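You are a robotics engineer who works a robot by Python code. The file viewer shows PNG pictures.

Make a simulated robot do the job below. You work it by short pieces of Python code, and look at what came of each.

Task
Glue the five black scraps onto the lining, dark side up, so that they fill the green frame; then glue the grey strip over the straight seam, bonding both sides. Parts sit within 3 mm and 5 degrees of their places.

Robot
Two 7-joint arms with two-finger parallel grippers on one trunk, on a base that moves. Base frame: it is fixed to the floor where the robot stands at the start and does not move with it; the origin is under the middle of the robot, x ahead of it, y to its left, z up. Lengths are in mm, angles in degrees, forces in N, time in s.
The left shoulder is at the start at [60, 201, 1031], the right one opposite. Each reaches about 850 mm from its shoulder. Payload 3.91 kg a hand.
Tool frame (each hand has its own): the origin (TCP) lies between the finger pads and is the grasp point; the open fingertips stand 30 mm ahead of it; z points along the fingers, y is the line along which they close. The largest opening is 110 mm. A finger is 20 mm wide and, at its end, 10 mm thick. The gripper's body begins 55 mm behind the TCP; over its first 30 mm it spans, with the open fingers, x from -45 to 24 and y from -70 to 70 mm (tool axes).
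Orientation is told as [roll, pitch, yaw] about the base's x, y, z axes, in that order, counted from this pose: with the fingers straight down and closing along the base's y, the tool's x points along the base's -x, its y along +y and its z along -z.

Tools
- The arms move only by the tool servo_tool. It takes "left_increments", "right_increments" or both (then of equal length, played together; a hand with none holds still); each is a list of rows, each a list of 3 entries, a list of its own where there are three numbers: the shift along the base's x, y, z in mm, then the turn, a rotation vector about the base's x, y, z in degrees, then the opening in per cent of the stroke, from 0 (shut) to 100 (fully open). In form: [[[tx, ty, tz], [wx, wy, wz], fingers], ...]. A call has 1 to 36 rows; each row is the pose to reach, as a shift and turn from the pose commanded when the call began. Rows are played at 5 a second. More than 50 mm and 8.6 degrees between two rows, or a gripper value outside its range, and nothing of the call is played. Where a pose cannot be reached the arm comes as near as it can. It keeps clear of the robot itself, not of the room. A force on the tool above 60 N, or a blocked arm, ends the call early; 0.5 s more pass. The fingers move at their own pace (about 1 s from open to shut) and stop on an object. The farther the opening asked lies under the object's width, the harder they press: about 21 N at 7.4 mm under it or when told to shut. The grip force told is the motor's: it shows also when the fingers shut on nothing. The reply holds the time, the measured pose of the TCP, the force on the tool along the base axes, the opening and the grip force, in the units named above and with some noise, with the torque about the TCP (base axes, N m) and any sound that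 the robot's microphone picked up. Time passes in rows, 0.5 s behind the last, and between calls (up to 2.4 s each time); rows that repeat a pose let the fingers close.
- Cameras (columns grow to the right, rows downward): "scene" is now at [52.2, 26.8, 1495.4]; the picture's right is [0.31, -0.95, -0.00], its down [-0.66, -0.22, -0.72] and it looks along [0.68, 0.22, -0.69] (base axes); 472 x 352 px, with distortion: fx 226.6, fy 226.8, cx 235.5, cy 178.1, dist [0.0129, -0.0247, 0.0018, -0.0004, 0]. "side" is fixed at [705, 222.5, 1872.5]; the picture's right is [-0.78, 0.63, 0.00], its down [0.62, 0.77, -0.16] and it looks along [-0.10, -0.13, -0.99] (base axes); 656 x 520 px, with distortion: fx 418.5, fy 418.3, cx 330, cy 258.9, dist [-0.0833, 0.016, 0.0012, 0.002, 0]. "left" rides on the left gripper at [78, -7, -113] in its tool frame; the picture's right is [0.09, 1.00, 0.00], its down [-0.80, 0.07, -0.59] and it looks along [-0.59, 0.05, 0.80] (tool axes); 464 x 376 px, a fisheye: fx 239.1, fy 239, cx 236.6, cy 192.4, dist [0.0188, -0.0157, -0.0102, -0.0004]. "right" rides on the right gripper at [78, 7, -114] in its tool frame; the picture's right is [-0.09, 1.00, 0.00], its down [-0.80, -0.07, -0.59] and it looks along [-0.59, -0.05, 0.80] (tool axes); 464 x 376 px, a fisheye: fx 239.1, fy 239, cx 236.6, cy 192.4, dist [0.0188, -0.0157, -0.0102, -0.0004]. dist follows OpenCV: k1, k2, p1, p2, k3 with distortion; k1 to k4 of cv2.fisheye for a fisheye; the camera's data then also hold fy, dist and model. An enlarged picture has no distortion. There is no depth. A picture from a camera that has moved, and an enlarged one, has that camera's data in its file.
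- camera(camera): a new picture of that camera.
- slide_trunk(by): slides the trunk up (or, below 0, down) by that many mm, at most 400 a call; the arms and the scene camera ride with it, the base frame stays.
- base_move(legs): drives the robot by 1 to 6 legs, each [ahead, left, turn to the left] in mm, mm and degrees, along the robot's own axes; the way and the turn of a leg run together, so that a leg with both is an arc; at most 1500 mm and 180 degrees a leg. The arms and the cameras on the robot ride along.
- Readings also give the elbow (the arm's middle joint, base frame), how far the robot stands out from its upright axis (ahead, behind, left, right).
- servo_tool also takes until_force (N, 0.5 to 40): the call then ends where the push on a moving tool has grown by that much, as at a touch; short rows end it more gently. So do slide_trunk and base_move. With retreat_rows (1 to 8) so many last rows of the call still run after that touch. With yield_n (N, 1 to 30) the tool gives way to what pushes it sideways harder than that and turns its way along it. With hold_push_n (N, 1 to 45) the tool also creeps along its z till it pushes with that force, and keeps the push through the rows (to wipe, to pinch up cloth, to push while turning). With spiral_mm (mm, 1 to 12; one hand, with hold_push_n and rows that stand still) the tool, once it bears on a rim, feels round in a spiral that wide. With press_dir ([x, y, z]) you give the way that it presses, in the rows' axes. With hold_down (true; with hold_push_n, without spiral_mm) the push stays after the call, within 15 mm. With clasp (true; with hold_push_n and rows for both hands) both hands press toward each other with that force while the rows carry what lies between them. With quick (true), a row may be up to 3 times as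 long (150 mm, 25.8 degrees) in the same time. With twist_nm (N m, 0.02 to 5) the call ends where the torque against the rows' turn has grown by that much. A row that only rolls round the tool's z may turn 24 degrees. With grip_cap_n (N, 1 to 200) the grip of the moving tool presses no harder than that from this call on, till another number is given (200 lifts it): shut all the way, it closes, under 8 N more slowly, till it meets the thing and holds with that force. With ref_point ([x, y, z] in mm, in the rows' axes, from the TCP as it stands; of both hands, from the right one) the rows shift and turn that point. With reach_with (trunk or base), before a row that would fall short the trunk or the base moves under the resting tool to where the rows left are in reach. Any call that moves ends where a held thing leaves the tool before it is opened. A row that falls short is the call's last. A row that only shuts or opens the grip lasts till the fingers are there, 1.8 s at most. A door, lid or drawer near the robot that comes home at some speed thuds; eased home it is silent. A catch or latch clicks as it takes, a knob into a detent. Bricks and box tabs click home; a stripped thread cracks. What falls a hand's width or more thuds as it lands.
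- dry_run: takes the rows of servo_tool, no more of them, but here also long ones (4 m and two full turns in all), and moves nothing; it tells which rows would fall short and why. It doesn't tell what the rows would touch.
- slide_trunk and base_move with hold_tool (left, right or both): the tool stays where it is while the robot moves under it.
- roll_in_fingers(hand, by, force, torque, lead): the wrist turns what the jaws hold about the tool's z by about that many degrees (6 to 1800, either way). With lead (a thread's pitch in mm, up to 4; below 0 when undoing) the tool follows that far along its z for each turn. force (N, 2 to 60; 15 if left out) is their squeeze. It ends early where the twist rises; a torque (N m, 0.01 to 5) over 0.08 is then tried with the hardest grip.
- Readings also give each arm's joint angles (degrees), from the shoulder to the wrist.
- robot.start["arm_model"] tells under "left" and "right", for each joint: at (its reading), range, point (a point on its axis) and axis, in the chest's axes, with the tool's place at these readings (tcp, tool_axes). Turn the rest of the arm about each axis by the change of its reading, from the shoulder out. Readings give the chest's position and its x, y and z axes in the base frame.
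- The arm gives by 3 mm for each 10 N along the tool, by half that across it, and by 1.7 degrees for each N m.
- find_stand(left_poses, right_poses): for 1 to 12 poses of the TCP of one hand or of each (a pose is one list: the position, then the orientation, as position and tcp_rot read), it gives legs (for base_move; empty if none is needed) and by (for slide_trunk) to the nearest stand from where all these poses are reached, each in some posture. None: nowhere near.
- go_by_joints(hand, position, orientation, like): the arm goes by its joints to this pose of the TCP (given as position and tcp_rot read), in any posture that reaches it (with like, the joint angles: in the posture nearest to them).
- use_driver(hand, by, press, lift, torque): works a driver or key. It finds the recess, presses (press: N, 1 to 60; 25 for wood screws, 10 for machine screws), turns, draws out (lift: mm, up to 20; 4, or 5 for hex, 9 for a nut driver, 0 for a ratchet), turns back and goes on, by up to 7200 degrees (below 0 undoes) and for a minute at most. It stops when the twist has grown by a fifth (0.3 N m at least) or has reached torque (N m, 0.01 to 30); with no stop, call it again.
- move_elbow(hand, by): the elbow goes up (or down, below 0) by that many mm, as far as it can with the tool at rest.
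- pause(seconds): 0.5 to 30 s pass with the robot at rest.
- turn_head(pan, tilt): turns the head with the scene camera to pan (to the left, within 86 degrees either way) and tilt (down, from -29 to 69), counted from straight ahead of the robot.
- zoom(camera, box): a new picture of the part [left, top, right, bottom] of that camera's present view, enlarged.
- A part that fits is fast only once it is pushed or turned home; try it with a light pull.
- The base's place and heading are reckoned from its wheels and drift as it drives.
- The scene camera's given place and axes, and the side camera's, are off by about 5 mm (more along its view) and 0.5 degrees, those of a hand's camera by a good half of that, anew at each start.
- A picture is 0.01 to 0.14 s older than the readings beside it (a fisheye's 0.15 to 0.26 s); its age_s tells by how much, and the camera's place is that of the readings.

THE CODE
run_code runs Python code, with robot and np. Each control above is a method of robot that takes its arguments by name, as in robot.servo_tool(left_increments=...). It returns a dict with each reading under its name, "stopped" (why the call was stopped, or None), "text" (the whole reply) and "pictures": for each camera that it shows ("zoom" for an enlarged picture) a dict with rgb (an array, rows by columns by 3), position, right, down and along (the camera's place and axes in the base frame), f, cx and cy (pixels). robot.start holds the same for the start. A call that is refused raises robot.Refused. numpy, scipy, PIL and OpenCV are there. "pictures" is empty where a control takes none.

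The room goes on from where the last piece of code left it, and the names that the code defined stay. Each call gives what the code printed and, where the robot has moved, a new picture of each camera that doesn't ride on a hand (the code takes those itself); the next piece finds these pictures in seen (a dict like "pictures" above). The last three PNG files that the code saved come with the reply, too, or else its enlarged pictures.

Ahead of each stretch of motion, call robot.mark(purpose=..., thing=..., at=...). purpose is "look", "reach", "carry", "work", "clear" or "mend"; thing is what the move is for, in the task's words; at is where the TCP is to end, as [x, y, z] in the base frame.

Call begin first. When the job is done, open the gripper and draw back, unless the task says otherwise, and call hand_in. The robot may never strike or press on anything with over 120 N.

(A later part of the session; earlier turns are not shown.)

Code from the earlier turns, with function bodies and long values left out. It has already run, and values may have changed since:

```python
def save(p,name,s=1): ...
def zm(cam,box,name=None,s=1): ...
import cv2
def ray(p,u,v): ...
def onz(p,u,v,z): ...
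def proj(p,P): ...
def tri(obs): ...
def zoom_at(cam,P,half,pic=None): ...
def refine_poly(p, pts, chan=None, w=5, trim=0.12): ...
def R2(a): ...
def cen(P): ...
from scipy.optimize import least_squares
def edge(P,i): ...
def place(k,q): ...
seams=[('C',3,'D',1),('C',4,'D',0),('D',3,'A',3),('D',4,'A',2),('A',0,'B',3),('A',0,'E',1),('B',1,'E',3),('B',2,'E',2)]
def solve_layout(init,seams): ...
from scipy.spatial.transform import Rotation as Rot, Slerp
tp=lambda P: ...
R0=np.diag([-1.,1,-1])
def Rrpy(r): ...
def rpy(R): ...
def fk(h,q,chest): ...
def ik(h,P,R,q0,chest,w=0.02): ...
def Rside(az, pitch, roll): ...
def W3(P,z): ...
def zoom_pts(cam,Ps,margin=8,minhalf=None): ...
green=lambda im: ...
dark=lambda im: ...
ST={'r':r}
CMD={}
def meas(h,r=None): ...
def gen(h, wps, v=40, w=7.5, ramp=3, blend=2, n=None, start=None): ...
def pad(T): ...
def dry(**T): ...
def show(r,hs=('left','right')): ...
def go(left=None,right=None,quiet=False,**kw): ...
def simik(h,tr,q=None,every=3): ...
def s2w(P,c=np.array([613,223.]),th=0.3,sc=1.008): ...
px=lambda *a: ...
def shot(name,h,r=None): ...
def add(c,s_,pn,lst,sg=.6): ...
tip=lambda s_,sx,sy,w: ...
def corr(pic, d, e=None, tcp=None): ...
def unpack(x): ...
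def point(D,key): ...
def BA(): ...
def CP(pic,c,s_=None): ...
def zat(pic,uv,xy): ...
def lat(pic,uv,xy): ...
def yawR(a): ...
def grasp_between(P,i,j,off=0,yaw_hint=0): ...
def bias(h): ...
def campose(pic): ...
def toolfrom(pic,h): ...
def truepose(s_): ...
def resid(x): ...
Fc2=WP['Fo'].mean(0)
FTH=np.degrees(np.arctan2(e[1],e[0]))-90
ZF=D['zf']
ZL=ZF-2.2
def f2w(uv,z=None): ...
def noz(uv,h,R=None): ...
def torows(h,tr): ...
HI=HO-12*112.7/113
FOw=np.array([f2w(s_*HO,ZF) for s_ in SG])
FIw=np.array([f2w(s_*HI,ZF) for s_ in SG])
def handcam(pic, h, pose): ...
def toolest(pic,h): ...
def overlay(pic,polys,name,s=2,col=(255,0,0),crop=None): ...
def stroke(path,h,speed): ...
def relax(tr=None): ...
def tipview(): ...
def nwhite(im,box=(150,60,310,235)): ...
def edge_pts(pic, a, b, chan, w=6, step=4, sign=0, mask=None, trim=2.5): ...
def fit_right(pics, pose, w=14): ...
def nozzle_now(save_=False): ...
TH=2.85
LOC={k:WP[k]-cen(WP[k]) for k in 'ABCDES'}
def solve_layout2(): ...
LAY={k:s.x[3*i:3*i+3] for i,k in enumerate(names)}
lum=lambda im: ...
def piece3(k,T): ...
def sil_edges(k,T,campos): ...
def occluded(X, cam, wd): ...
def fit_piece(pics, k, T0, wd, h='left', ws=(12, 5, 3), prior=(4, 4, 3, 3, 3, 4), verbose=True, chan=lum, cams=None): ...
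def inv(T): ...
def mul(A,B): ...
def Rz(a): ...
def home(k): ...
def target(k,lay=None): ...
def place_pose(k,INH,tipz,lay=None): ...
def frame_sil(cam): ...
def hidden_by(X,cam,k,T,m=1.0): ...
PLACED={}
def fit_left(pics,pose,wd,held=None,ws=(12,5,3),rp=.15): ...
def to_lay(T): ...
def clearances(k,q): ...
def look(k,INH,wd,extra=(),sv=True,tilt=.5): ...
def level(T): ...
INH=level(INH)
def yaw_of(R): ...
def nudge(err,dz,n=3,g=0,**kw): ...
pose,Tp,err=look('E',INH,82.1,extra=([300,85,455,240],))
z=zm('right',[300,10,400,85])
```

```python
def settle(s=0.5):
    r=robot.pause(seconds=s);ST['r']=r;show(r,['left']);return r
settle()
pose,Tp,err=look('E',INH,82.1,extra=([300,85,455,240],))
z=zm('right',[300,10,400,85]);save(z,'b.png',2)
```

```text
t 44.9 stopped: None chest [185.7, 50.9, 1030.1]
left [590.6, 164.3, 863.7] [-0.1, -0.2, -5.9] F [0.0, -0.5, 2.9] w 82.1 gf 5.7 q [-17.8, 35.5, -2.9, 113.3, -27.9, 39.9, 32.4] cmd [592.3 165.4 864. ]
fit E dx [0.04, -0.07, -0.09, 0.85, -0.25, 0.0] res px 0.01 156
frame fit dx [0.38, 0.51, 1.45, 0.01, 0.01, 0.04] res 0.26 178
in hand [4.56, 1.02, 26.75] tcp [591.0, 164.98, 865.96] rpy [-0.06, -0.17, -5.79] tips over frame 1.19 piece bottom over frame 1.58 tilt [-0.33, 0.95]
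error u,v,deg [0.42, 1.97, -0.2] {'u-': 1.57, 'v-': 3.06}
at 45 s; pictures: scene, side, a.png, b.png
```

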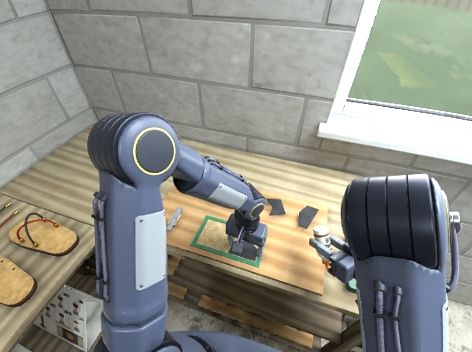

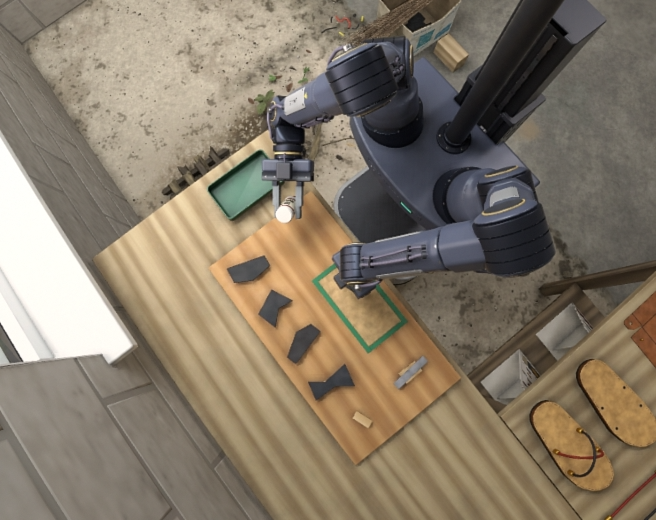

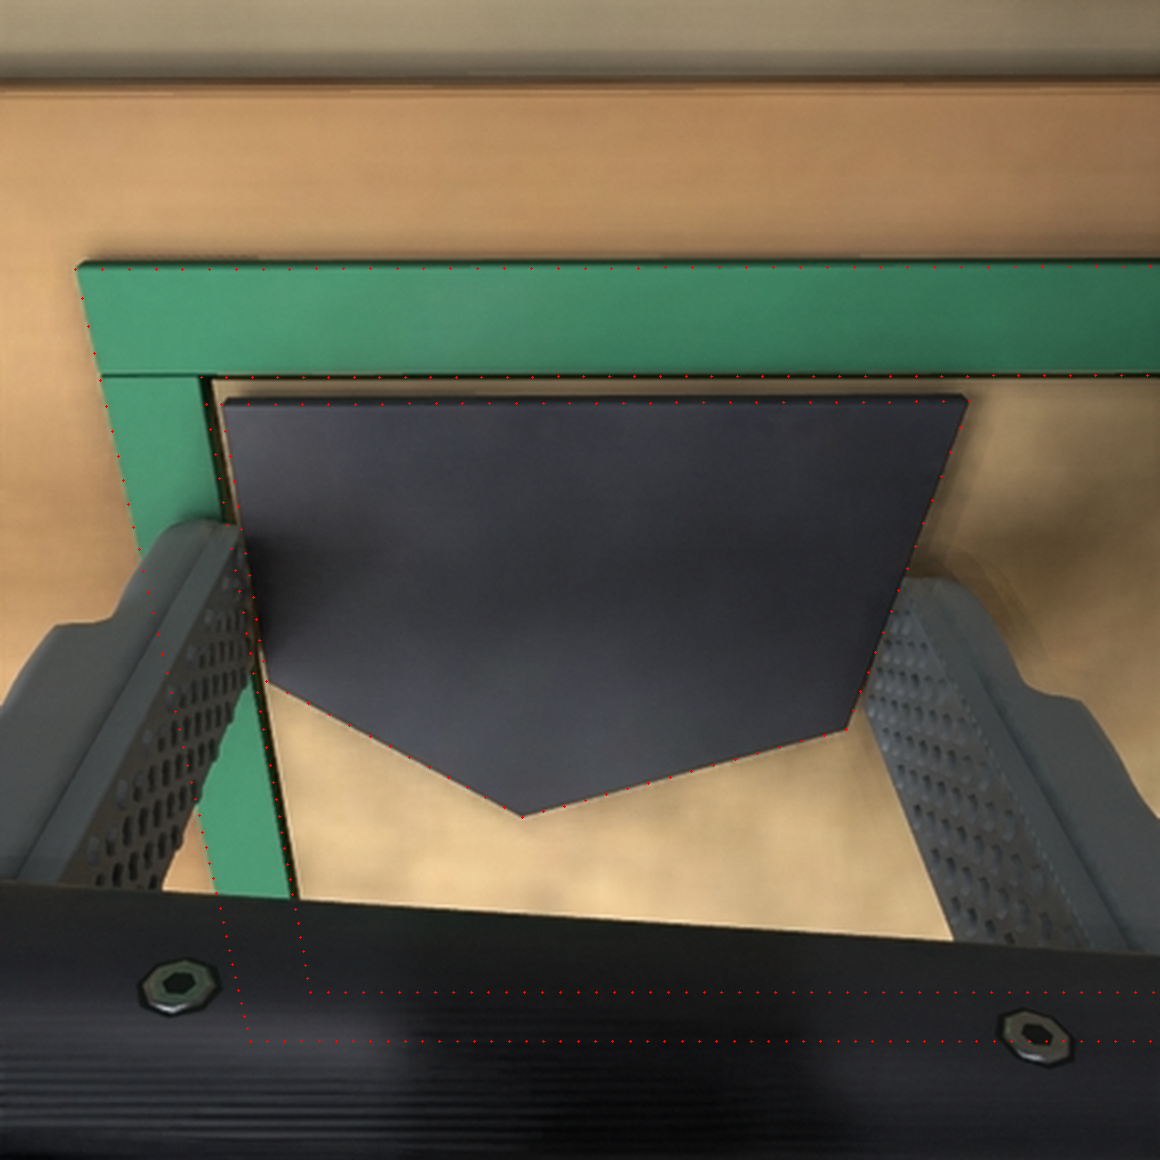

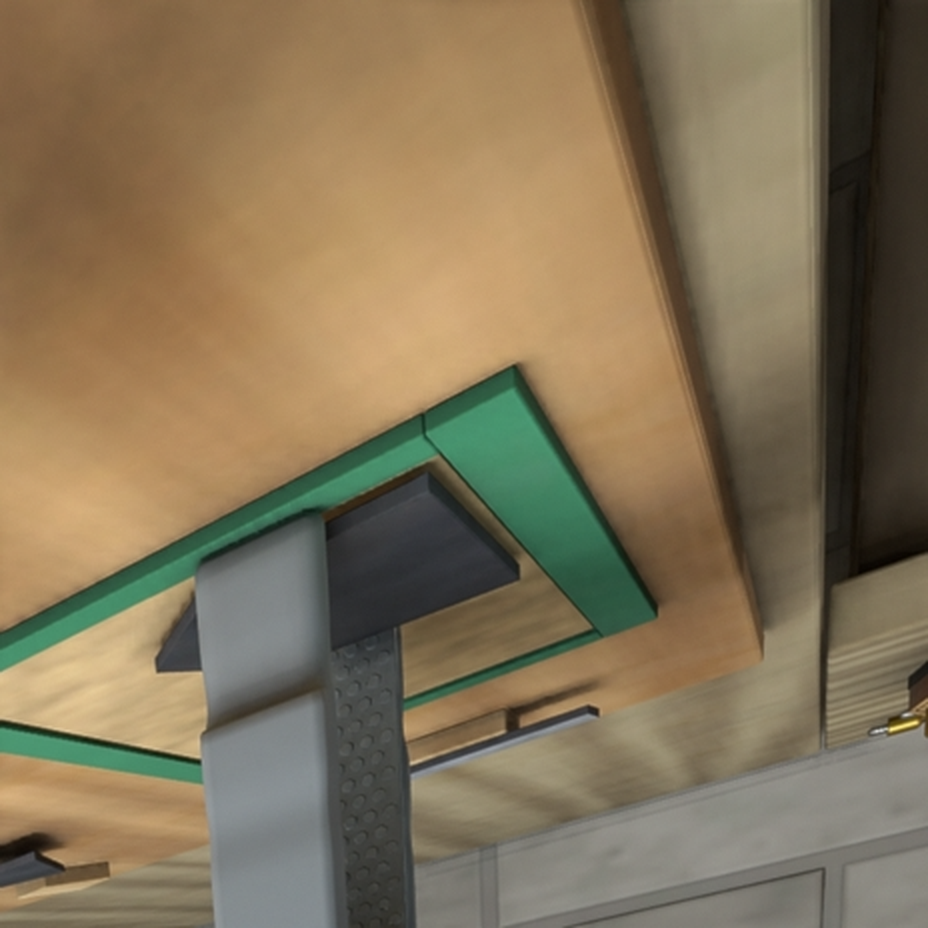

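```python
green=lambda im:(im[...,1]-im[...,0])/300
pose,Tp,err=look('E',INH,82.1,extra=([300,85,455,240],),sv=False)
r=nudge(err+[0.0,0.1,0],+1.2,n=2);settle()
pose,Tp,err=look('E',INH,82.1,extra=([300,85,455,240],))
```

```text
fit E dx [0.04, -0.07, -0.1, 0.86, -0.25, 0.01] res px 0.02 156
frame fit dx [0.91, 0.59, 1.31, -0.0, 0.07, 0.15] res 0.25 178
in hand [4.56, 1.02, 26.75] tcp [591.53, 165.06, 865.83] rpy [-0.08, -0.12, -5.68] tips over frame 1.06 piece bottom over frame 1.45 tilt [-0.27, 0.97]
error u,v,deg [0.92, 2.05, -0.09] {'u-': 2.14, 'v-': 3.17}
t 45.6 stopped: None chest [185.9, 50.9, 1029.9]
left [589.8, 163.5, 865.3] [0.0, -0.1, -5.8] F [0.0, -0.1, 0.3] w 82.1 gf 5.3 q [-18.3, 35.6, -3.0, 113.3, -28.0, 40.0, 32.9] cmd [591.3 163.2 865.2]
t 46.1 stopped: None chest [185.8, 50.9, 1030.0]
left [589.8, 163.6, 865.4] [0.1, -0.1, -5.8] F [-0.4, -0.3, 0.1] w 82.1 gf 5.4 q [-18.4, 35.6, -3.0, 113.3, -28.1, 40.0, 33.0] cmd [591.3 163.2 865.2]
fit E dx [0.22, -0.42, -0.6, 0.17, 0.32, -0.26] res px 0.01 157
frame fit dx [0.55, -0.56, 0.44, -0.0, 0.02, 0.16] res 0.25 177
in hand [4.74, 0.67, 26.25] tcp [590.64, 163.07, 866.12] rpy [0.18, -0.11, -5.7] tips over frame 1.35 piece bottom over frame 2.24 tilt [0.21, -0.03]
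error u,v,deg [-0.14, -0.17, 0.15] {'u-': 1.02, 'v-': 0.95}
at 46 s; pictures: scene, side, a.png
```

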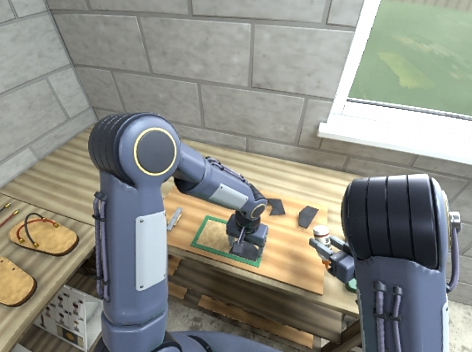

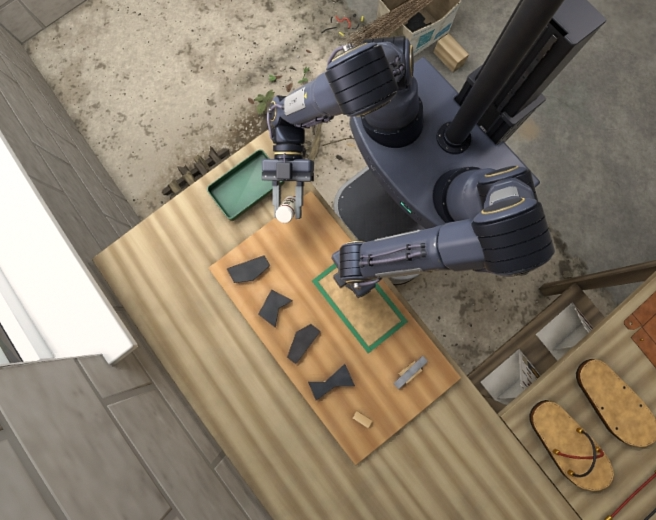

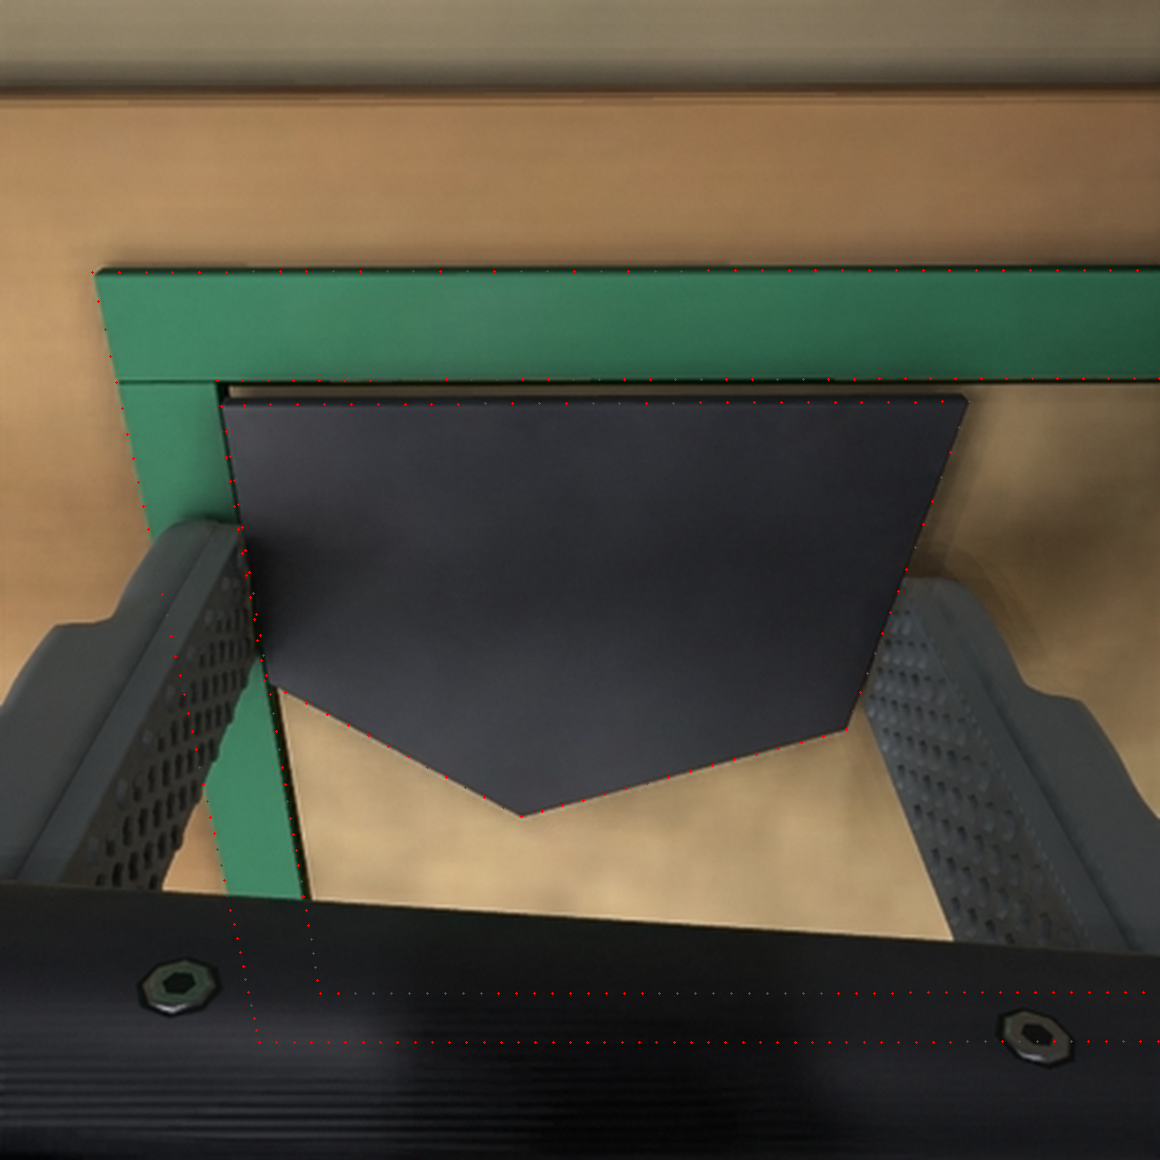

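```python
p,R,_=CMD['left']
robot.mark(purpose='work',thing='first black scrap: let it down on the glue and press it',at=(p+[0,0,9]).tolist())
r=go(left=[(p,R,81),(p,R,81),(p+[0,0,4],R,81),(p+[0,0,9],R,81)]);settle()
def lying(k,lay=None): 
    p,R=target(k,lay);return np.r_[p[:2],ZL+TH],R
def check(k,wd,boxes=([140,80,340,230],[300,85,455,240]),sv=True,lay=None):
    pics=[zm('left',b) for b in boxes]
    pose=fit_left(pics,toolest(pics[0],'left'),wd,(k,mul(inv(toolest(pics[0],'left')),lying(k,lay))))
    Tp=fit_piece(pics[:1],k,mul(inv(pose),lying(k,lay)),wd,ws=(8,4,3),prior=(3,3,.3,.3,.3,3))
    Tw=mul(pose,Tp);q=to_lay(Tw);err=q-LAY[k];err[2]=(err[2]+180)%360-180
    print('top over frame',round(Tw[0][2]-ZF,2),'error',np.round(err,2).tolist(),clearances(k,q))
    if sv: overlay(handcam(pics[0],'left',pose),[FOw,FIw,piece3(k,Tw)[0]],'a.png',2.5)
    return Tw,pose
Tw,pose=check('E',89)
save(zm('right',[300,10,400,85]),'b.png',2)
```

```text
t 47.7 stopped: None chest [185.7, 50.9, 1030.0]
left [590.7, 161.5, 874.0] [0.0, -0.1, -5.8] F [-0.2, 0.4, 0.2] w 89.3 gf 0.1 q [-18.4, 34.5, -2.6, 112.9, -27.5, 41.6, 32.4] cmd [591.3 163.2 874.2]
t 48.2 stopped: None chest [185.8, 50.9, 1030.0]
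left [590.9, 161.6, 873.9] [0.0, -0.1, -5.8] F [-0.2, -0.4, 0.7] w 89.3 gf 0.1 q [-18.4, 34.5, -2.6, 112.9, -27.5, 41.6, 32.4] cmd [591.3 163.2 874.2]
frame fit dx [0.62, 0.45, 0.52, 0.02, 0.01, 0.04] res 0.28 180
fit E dx [1.63, -0.6, -3.69, -0.48, -0.21, -0.05] res px 0.02 183
top over frame 4.34 error [-1.68, -0.46, 0.05] {'u-': -0.43, 'v-': 0.68}
at 48 s; pictures: scene, side, a.png, b.png
```

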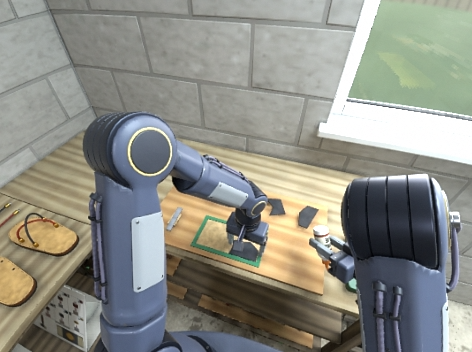

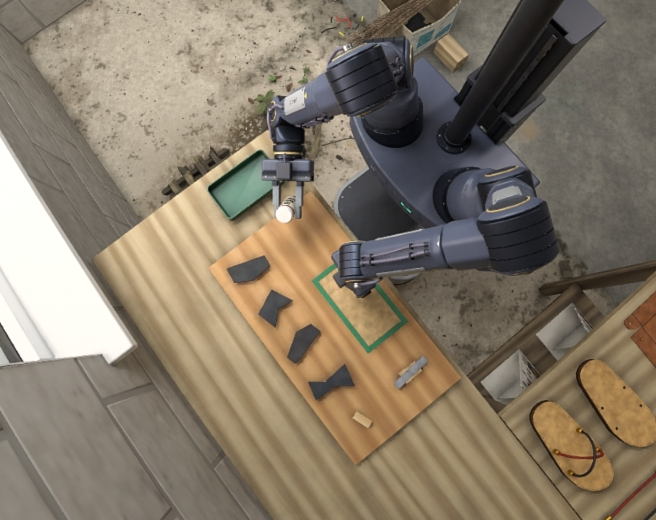

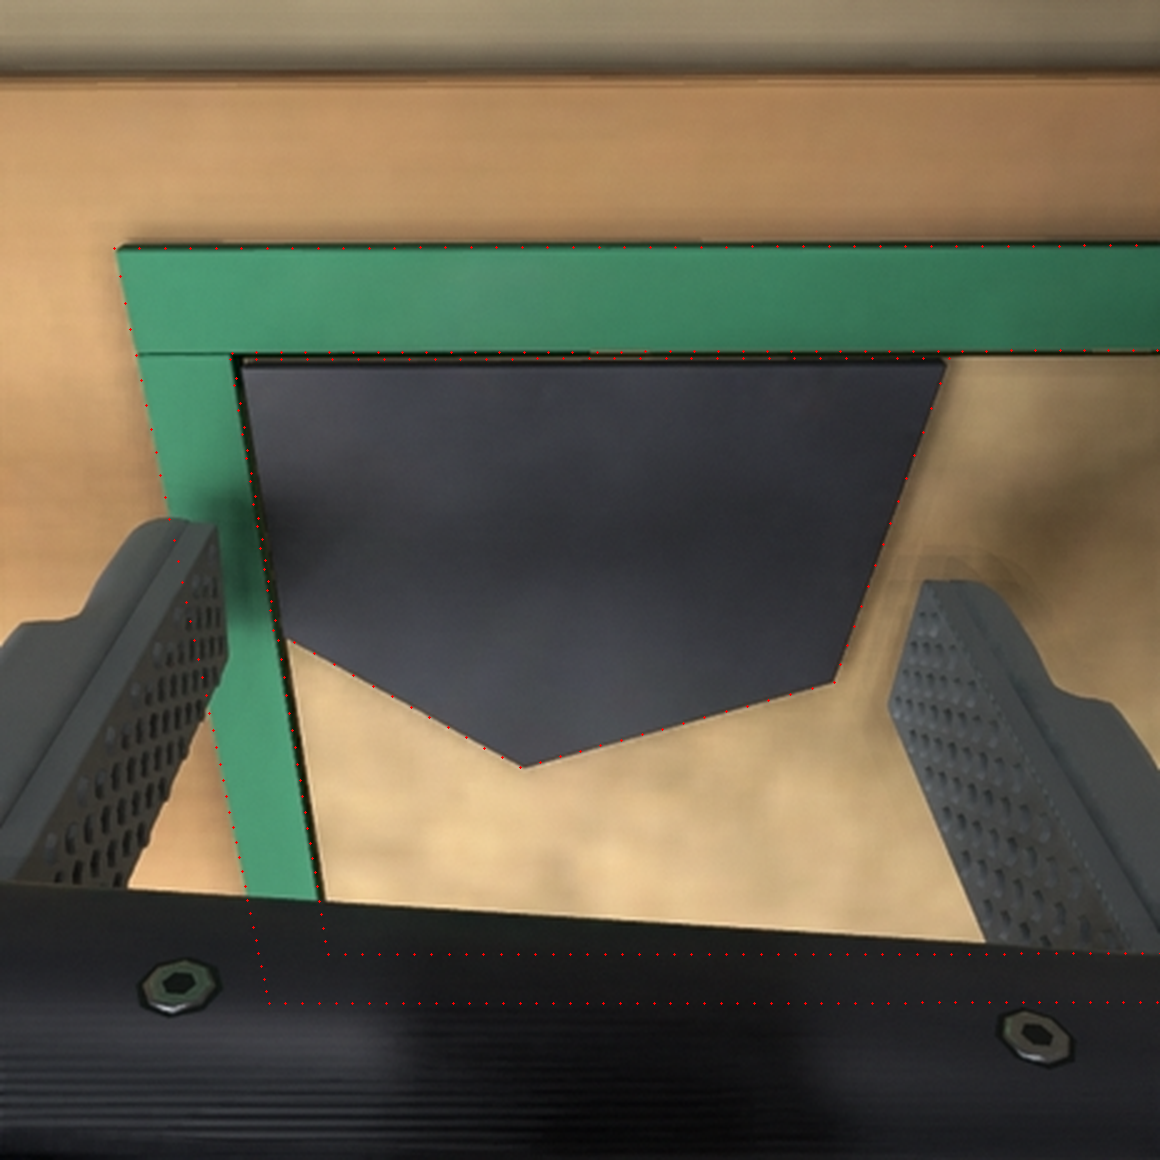

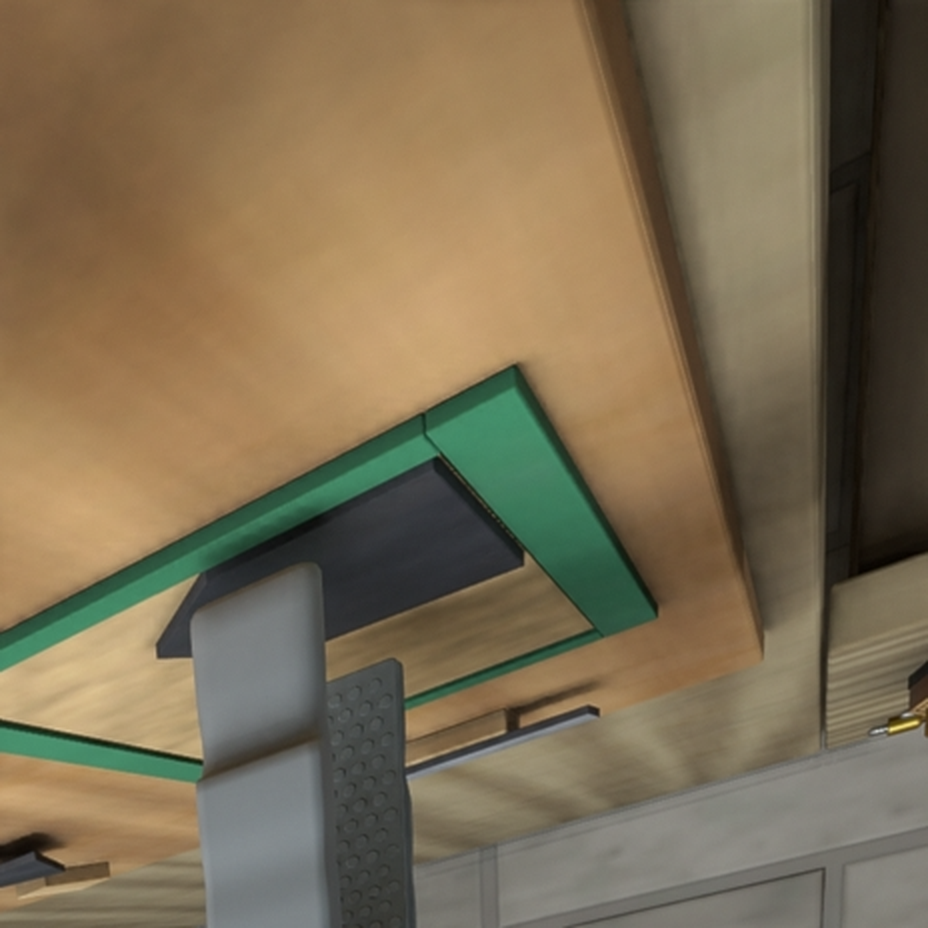

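```python
zr=zm('right',[312,22,378,72]);save(zr,'a.png',2)
z1=zm('left',[160,90,240,160]);save(z1,'b.png',2)
z2=zm('left',[265,95,345,165]);save(z2,'c.png',2)
```

```text
at 48 s; pictures: a.png, b.png, c.png
```

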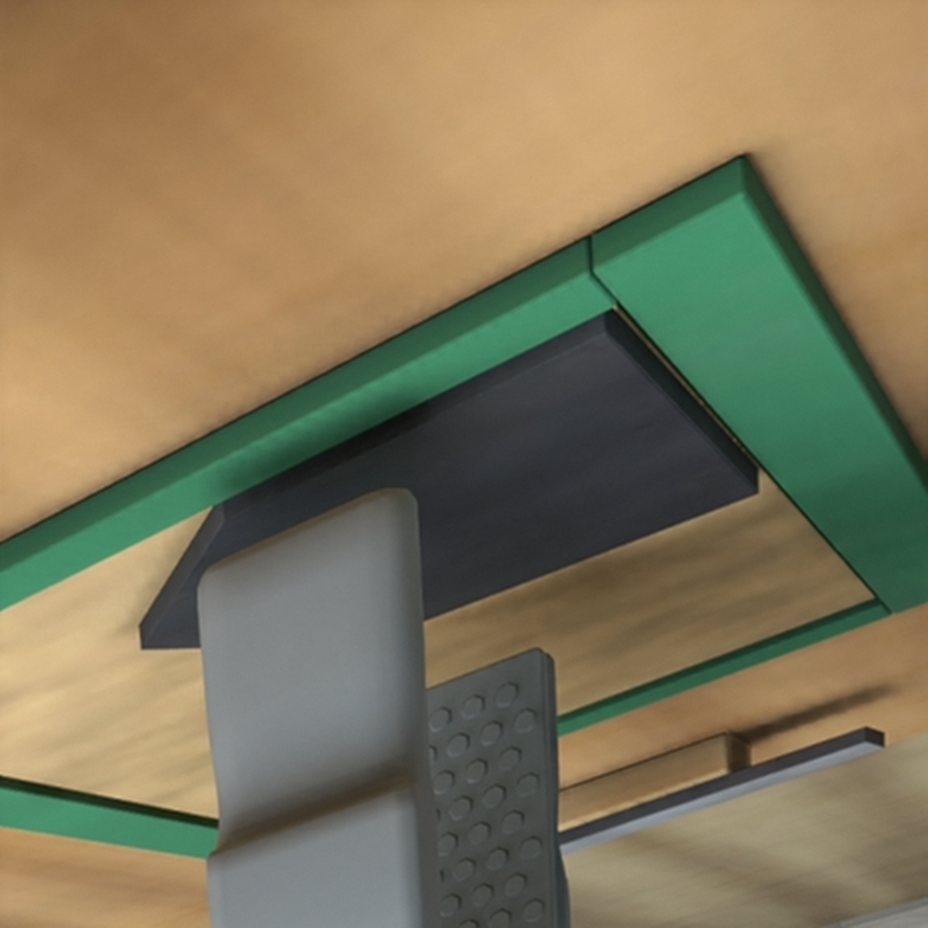

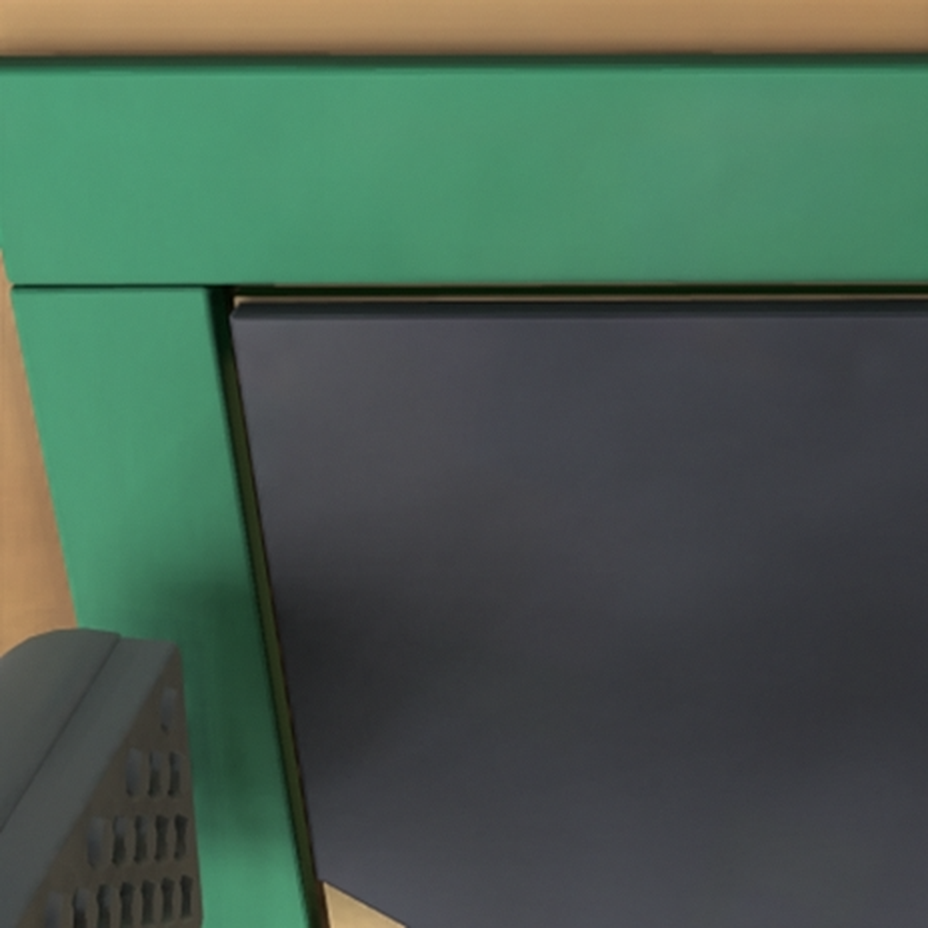

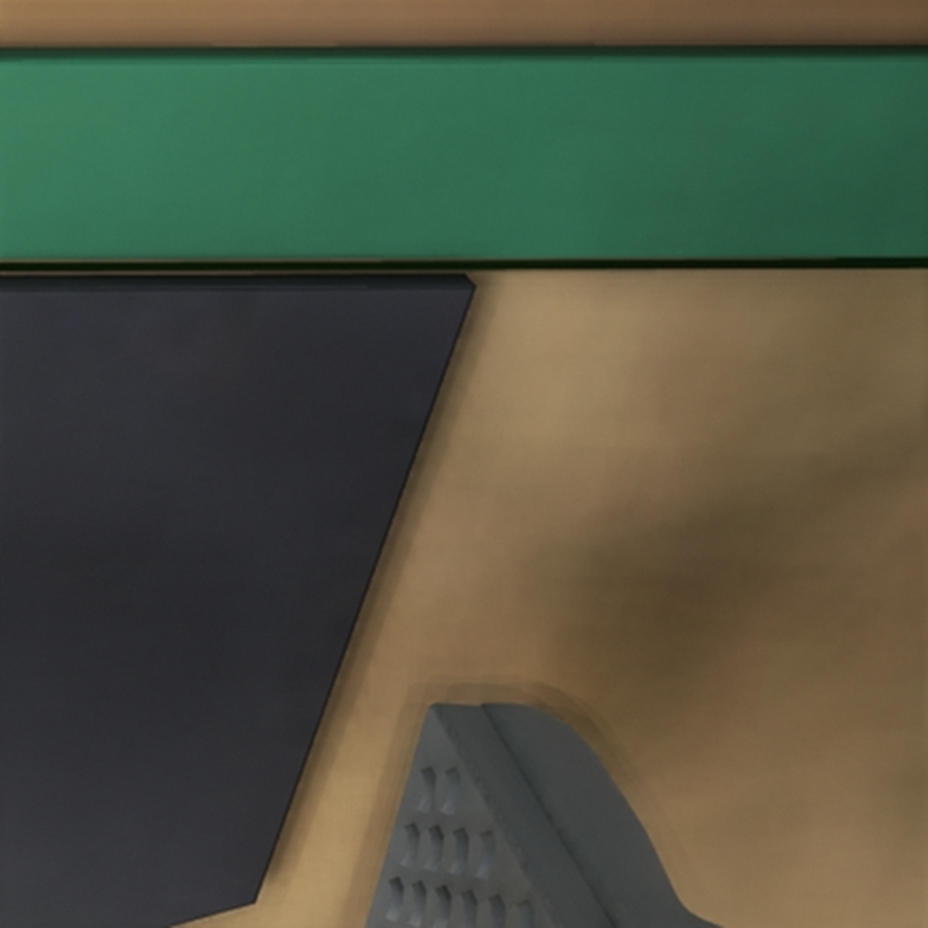

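```python
z3=zm('left',[180,130,300,205]);
rp=[zm('right',[262,15,345,80]),zm('right',[330,10,410,75])]
def fit_cam(pics,h,pose,mask=None,ws=(12,5,3)):
    p0,R0_=pose;x=np.zeros(6);mk=lambda x:(p0+x[:3],Rot.from_rotvec(x[3:],degrees=True).as_matrix()@R0_)
    for ww in ws:
        M=[]
        for pic in pics:
            q=handcam(pic,h,mk(x));e=[]
            for a,b,n3 in frame_sil(q['position']):
                mid=(a+b)/2;ou=proj(q,mid+n3)[0]-proj(q,mid)[0];dd=proj(q,mid+(b-a)*.01)[0]-proj(q,mid)[0];sg=-np.sign(ou@np.array([-dd[1],dd[0]]))
                e+=[m for m in edge_pts(q,a,b,green,w=ww,step=6,sign=sg,mask=mask) if m[3]>.03]
            if e: M.append((pic,np.array([m[0] for m in e]),np.array([m[1] for m in e]),np.array([m[2] for m in e])))
        f=lambda x:np.concatenate([((proj(handcam(pic,h,mk(x)),X)-uv)*n).sum(1)/.5 for pic,X,uv,n in M]+[2*x/[1.5,1.5,1.5,.3,.3,.3]])
        s=least_squares(f,x,loss='cauchy',f_scale=1);x=s.x
    print('cam fit',np.round(x,2).tolist(),round(np.percentile(np.abs(s.fun),70)*.5,2),len(s.fun));return mk(x)
poseR=fit_cam(rp+[zr],'right',toolest(zr,'right'))
qr=handcam(zr,'right',poseR);q1=handcam(z1,'left',pose);q2=handcam(z2,'left',pose)
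for nm,a,b in (('frame in',(qr,*px(614,302)),(q1,*px(207,287))),('v0',(qr,*px(604,334)),(q1,*px(229,318))),('v1',(qr,*px(758,493)),(q2,*px(476,288))),('v4',(qr,*px(224,526)),(q1,*px(320,879)))):
    X,e=tri([a,b]);print(nm,np.round((X[:2]-Fc2)@R2(FTH),2).tolist(),round(X[2]-ZF,2),e)
print(np.round(place('E',LAY['E']),2).tolist(),HI)
overlay(qr,[FOw,FIw],'a.png')
```

```text
cam fit [0.52, 0.03, 0.62, 0.12, -0.05, -0.0] 0.24 303
frame in [-50.42, -100.95] -0.34 [0.1, 0.1]
v0 [-49.19, -99.44] 1.51 [0.0, 0.0]
v1 [-49.42, -12.42] 1.42 [0.0, 0.0]
v4 [-12.16, -99.05] 2.03 [0.0, 0.0]
[[-49.52, -99.54], [-49.52, -12.91], [-4.66, -20.86], [10.1, -65.86], [-12.79, -99.59]] [ 50.8 100.7]
at 48 s; pictures: a.png
```

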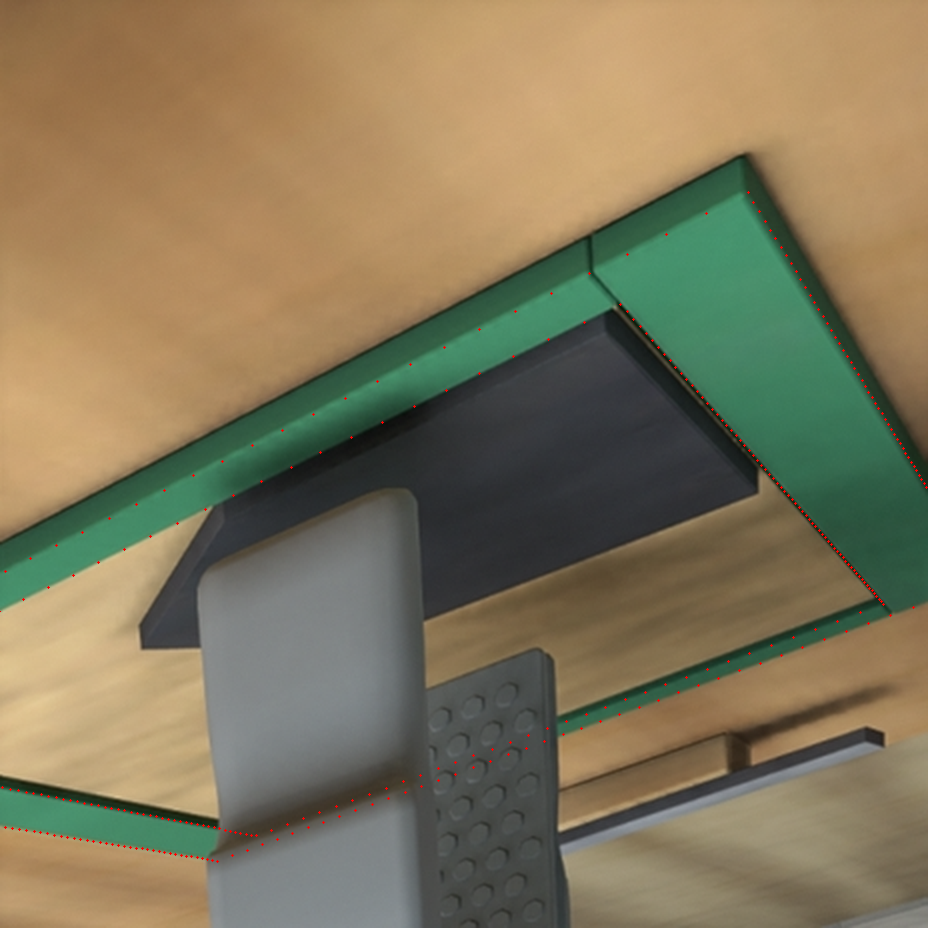

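```python
ZT=ZF+1.8   # top of a laid scrap
PLACED['E']=(np.r_[f2w(LAY['E'][:2]+[.3,.4]),ZT],Rz(LAY['E'][2]+FTH))
ZC=866.7    # commanded TCP height at which the tips touch a laid scrap
def press(uv,g,depth=4.5,hold=2.5,yaw=None,zc=None,first=4):
    zc=zc or ZC;p,R,_=CMD['left'];R2_=R if yaw is None else yawR(yaw)
    xy=f2w(uv)+LBxy
    tr=gen('left',[(np.r_[xy,zc+5],R2_,g)],n=first)+[(np.r_[xy,zc+d],R2_,g) for d in (2,-.5,-depth*.6,-depth)]
    r=go(left=tr,grip_cap_n=200);return settle(hold)
LBxy=np.array([.5,1.0])
robot.mark(purpose='work',thing='press the first black scrap onto the glue',at=np.r_[f2w(LAY['E'][:2]),866].tolist())
r=press(LAY['E'][:2]+[-1,0],30)
save(zm('left',[140,80,340,230]),'a.png',2);save(zm('right',[312,22,378,72]),'b.png',2)
```

```text
t 50.8 stopped: None chest [184.7, 49.7, 1030.7]
left [584.3, 163.7, 866.6] [0.0, 0.1, -5.8] F [-2.5, 0.9, 11.4] w 33.1 gf 0.1 q [-18.4, 35.0, -3.1, 114.3, -28.0, 39.9, 33.0] cmd [585.7 165.5 862.2]
t 53.3 stopped: None chest [184.7, 49.7, 1030.5]
left [584.4, 163.6, 866.5] [0.0, 0.2, -5.8] F [-3.5, 1.2, 10.6] w 33.1 gf 0.1 q [-18.4, 35.0, -3.0, 114.2, -27.9, 40.0, 32.9] cmd [585.7 165.5 862.2]
at 53 s; pictures: scene, side, a.png, b.png
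```

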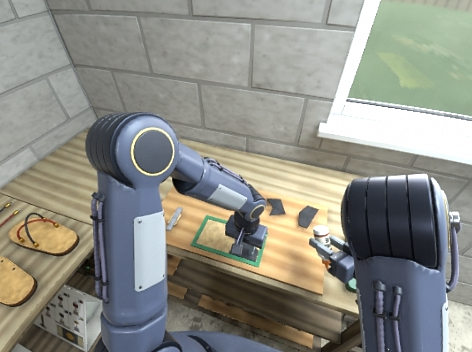

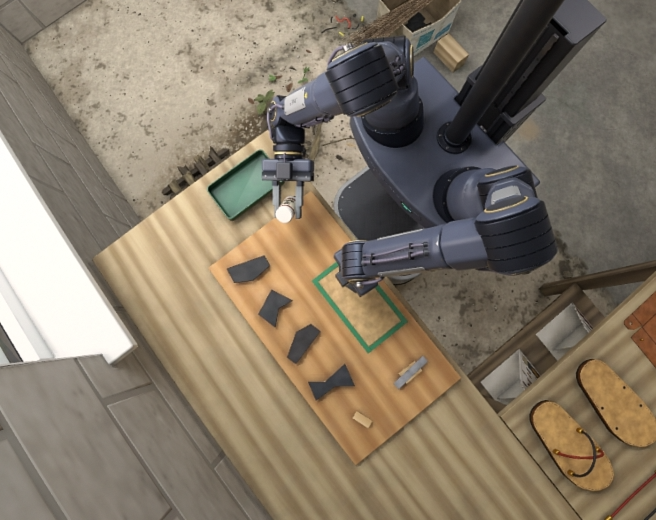

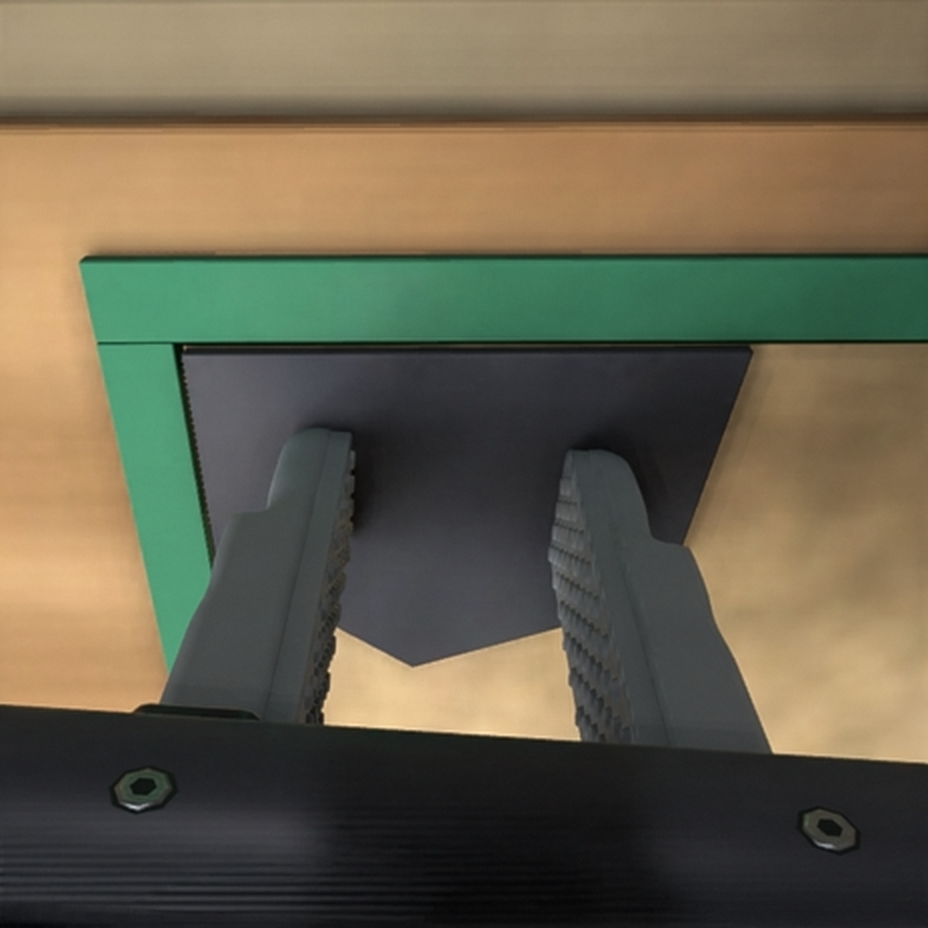

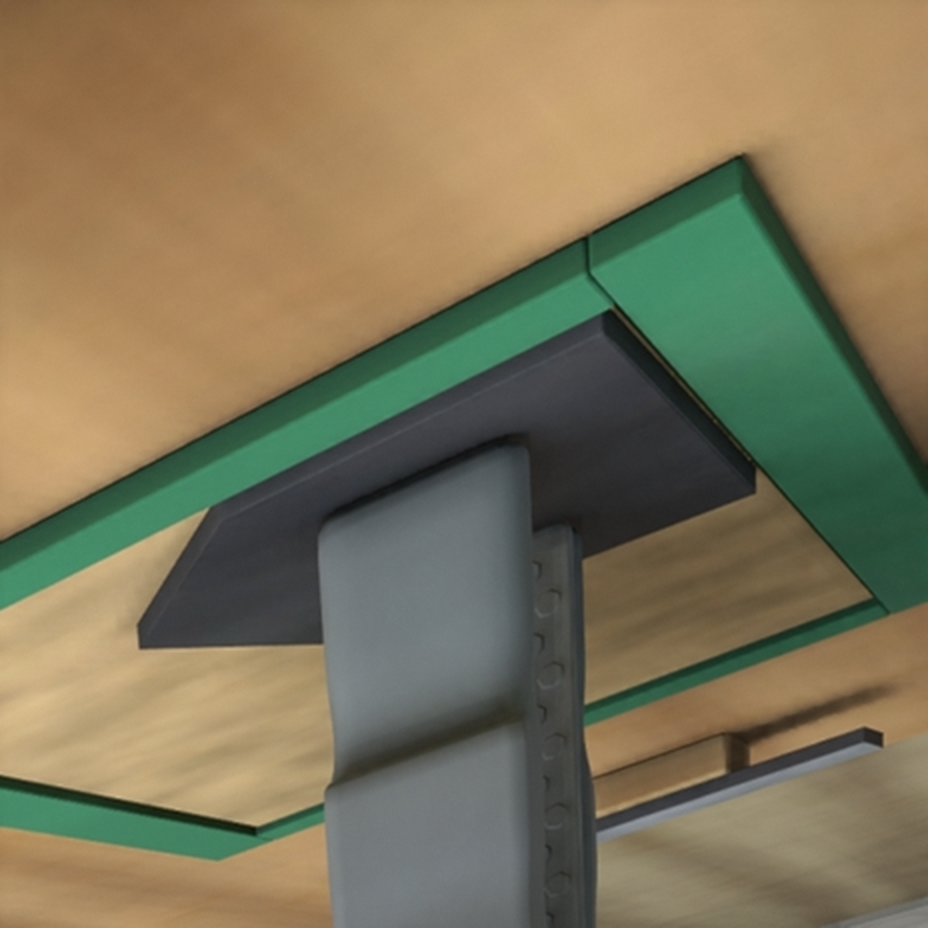

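```python
p,R,g=CMD['left']
go(left=[(p+[0,0,-1.5],R,g),(p+[0,0,-3],R,g)],quiet=True);settle(2.0)
robot.mark(purpose='work',thing='try the bond of the first black scrap with a light push',at=np.r_[f2w((-22,10)),865].tolist())
t=np.r_[f2w((-21,12.5))+LBxy,0]
tr=gen('left',[(p+[0,0,11],R,g),(t+[0,-8,875],R,g),(t+[0,0,872],R,g),(t+[0,0,865.3],R,g)],v=[8,25,10,5],ramp=1.5,blend=1)
go(left=tr);settle()
b0=zm('right',[312,22,378,72]);l0=zm('left',[100,80,300,230]);save(b0,'a.png',2);save(l0,'b.png',2)
```

```text
t 55.8 stopped: None chest [184.3, 49.7, 1030.5]
left [584.4, 163.6, 866.4] [0.0, 0.1, -5.8] F [-5.2, 1.8, 17.6] w 33.1 gf 0.0 q [-18.4, 35.1, -3.1, 114.1, -27.9, 40.0, 32.9] cmd [585.7 165.5 859.2]
t 57.7 stopped: None chest [185.0, 51.1, 1030.2]
left [591.1, 235.1, 865.4] [0.0, 0.1, -5.8] F [0.3, -0.7, 0.5] w 33.1 gf 0.1 q [-8.9, 30.6, -4.7, 115.3, -28.4, 39.4, 21.9] cmd [591.1 235.6 865.3]
t 58.2 stopped: None chest [185.1, 51.1, 1030.2]
left [591.2, 234.9, 865.2] [0.0, 0.1, -5.8] F [-0.9, -0.9, 0.0] w 33.1 gf 0.0 q [-8.9, 30.7, -4.7, 115.3, -28.4, 39.4, 21.9] cmd [591.1 235.6 865.3]
at 58 s; pictures: scene, side, a.png, b.png
```

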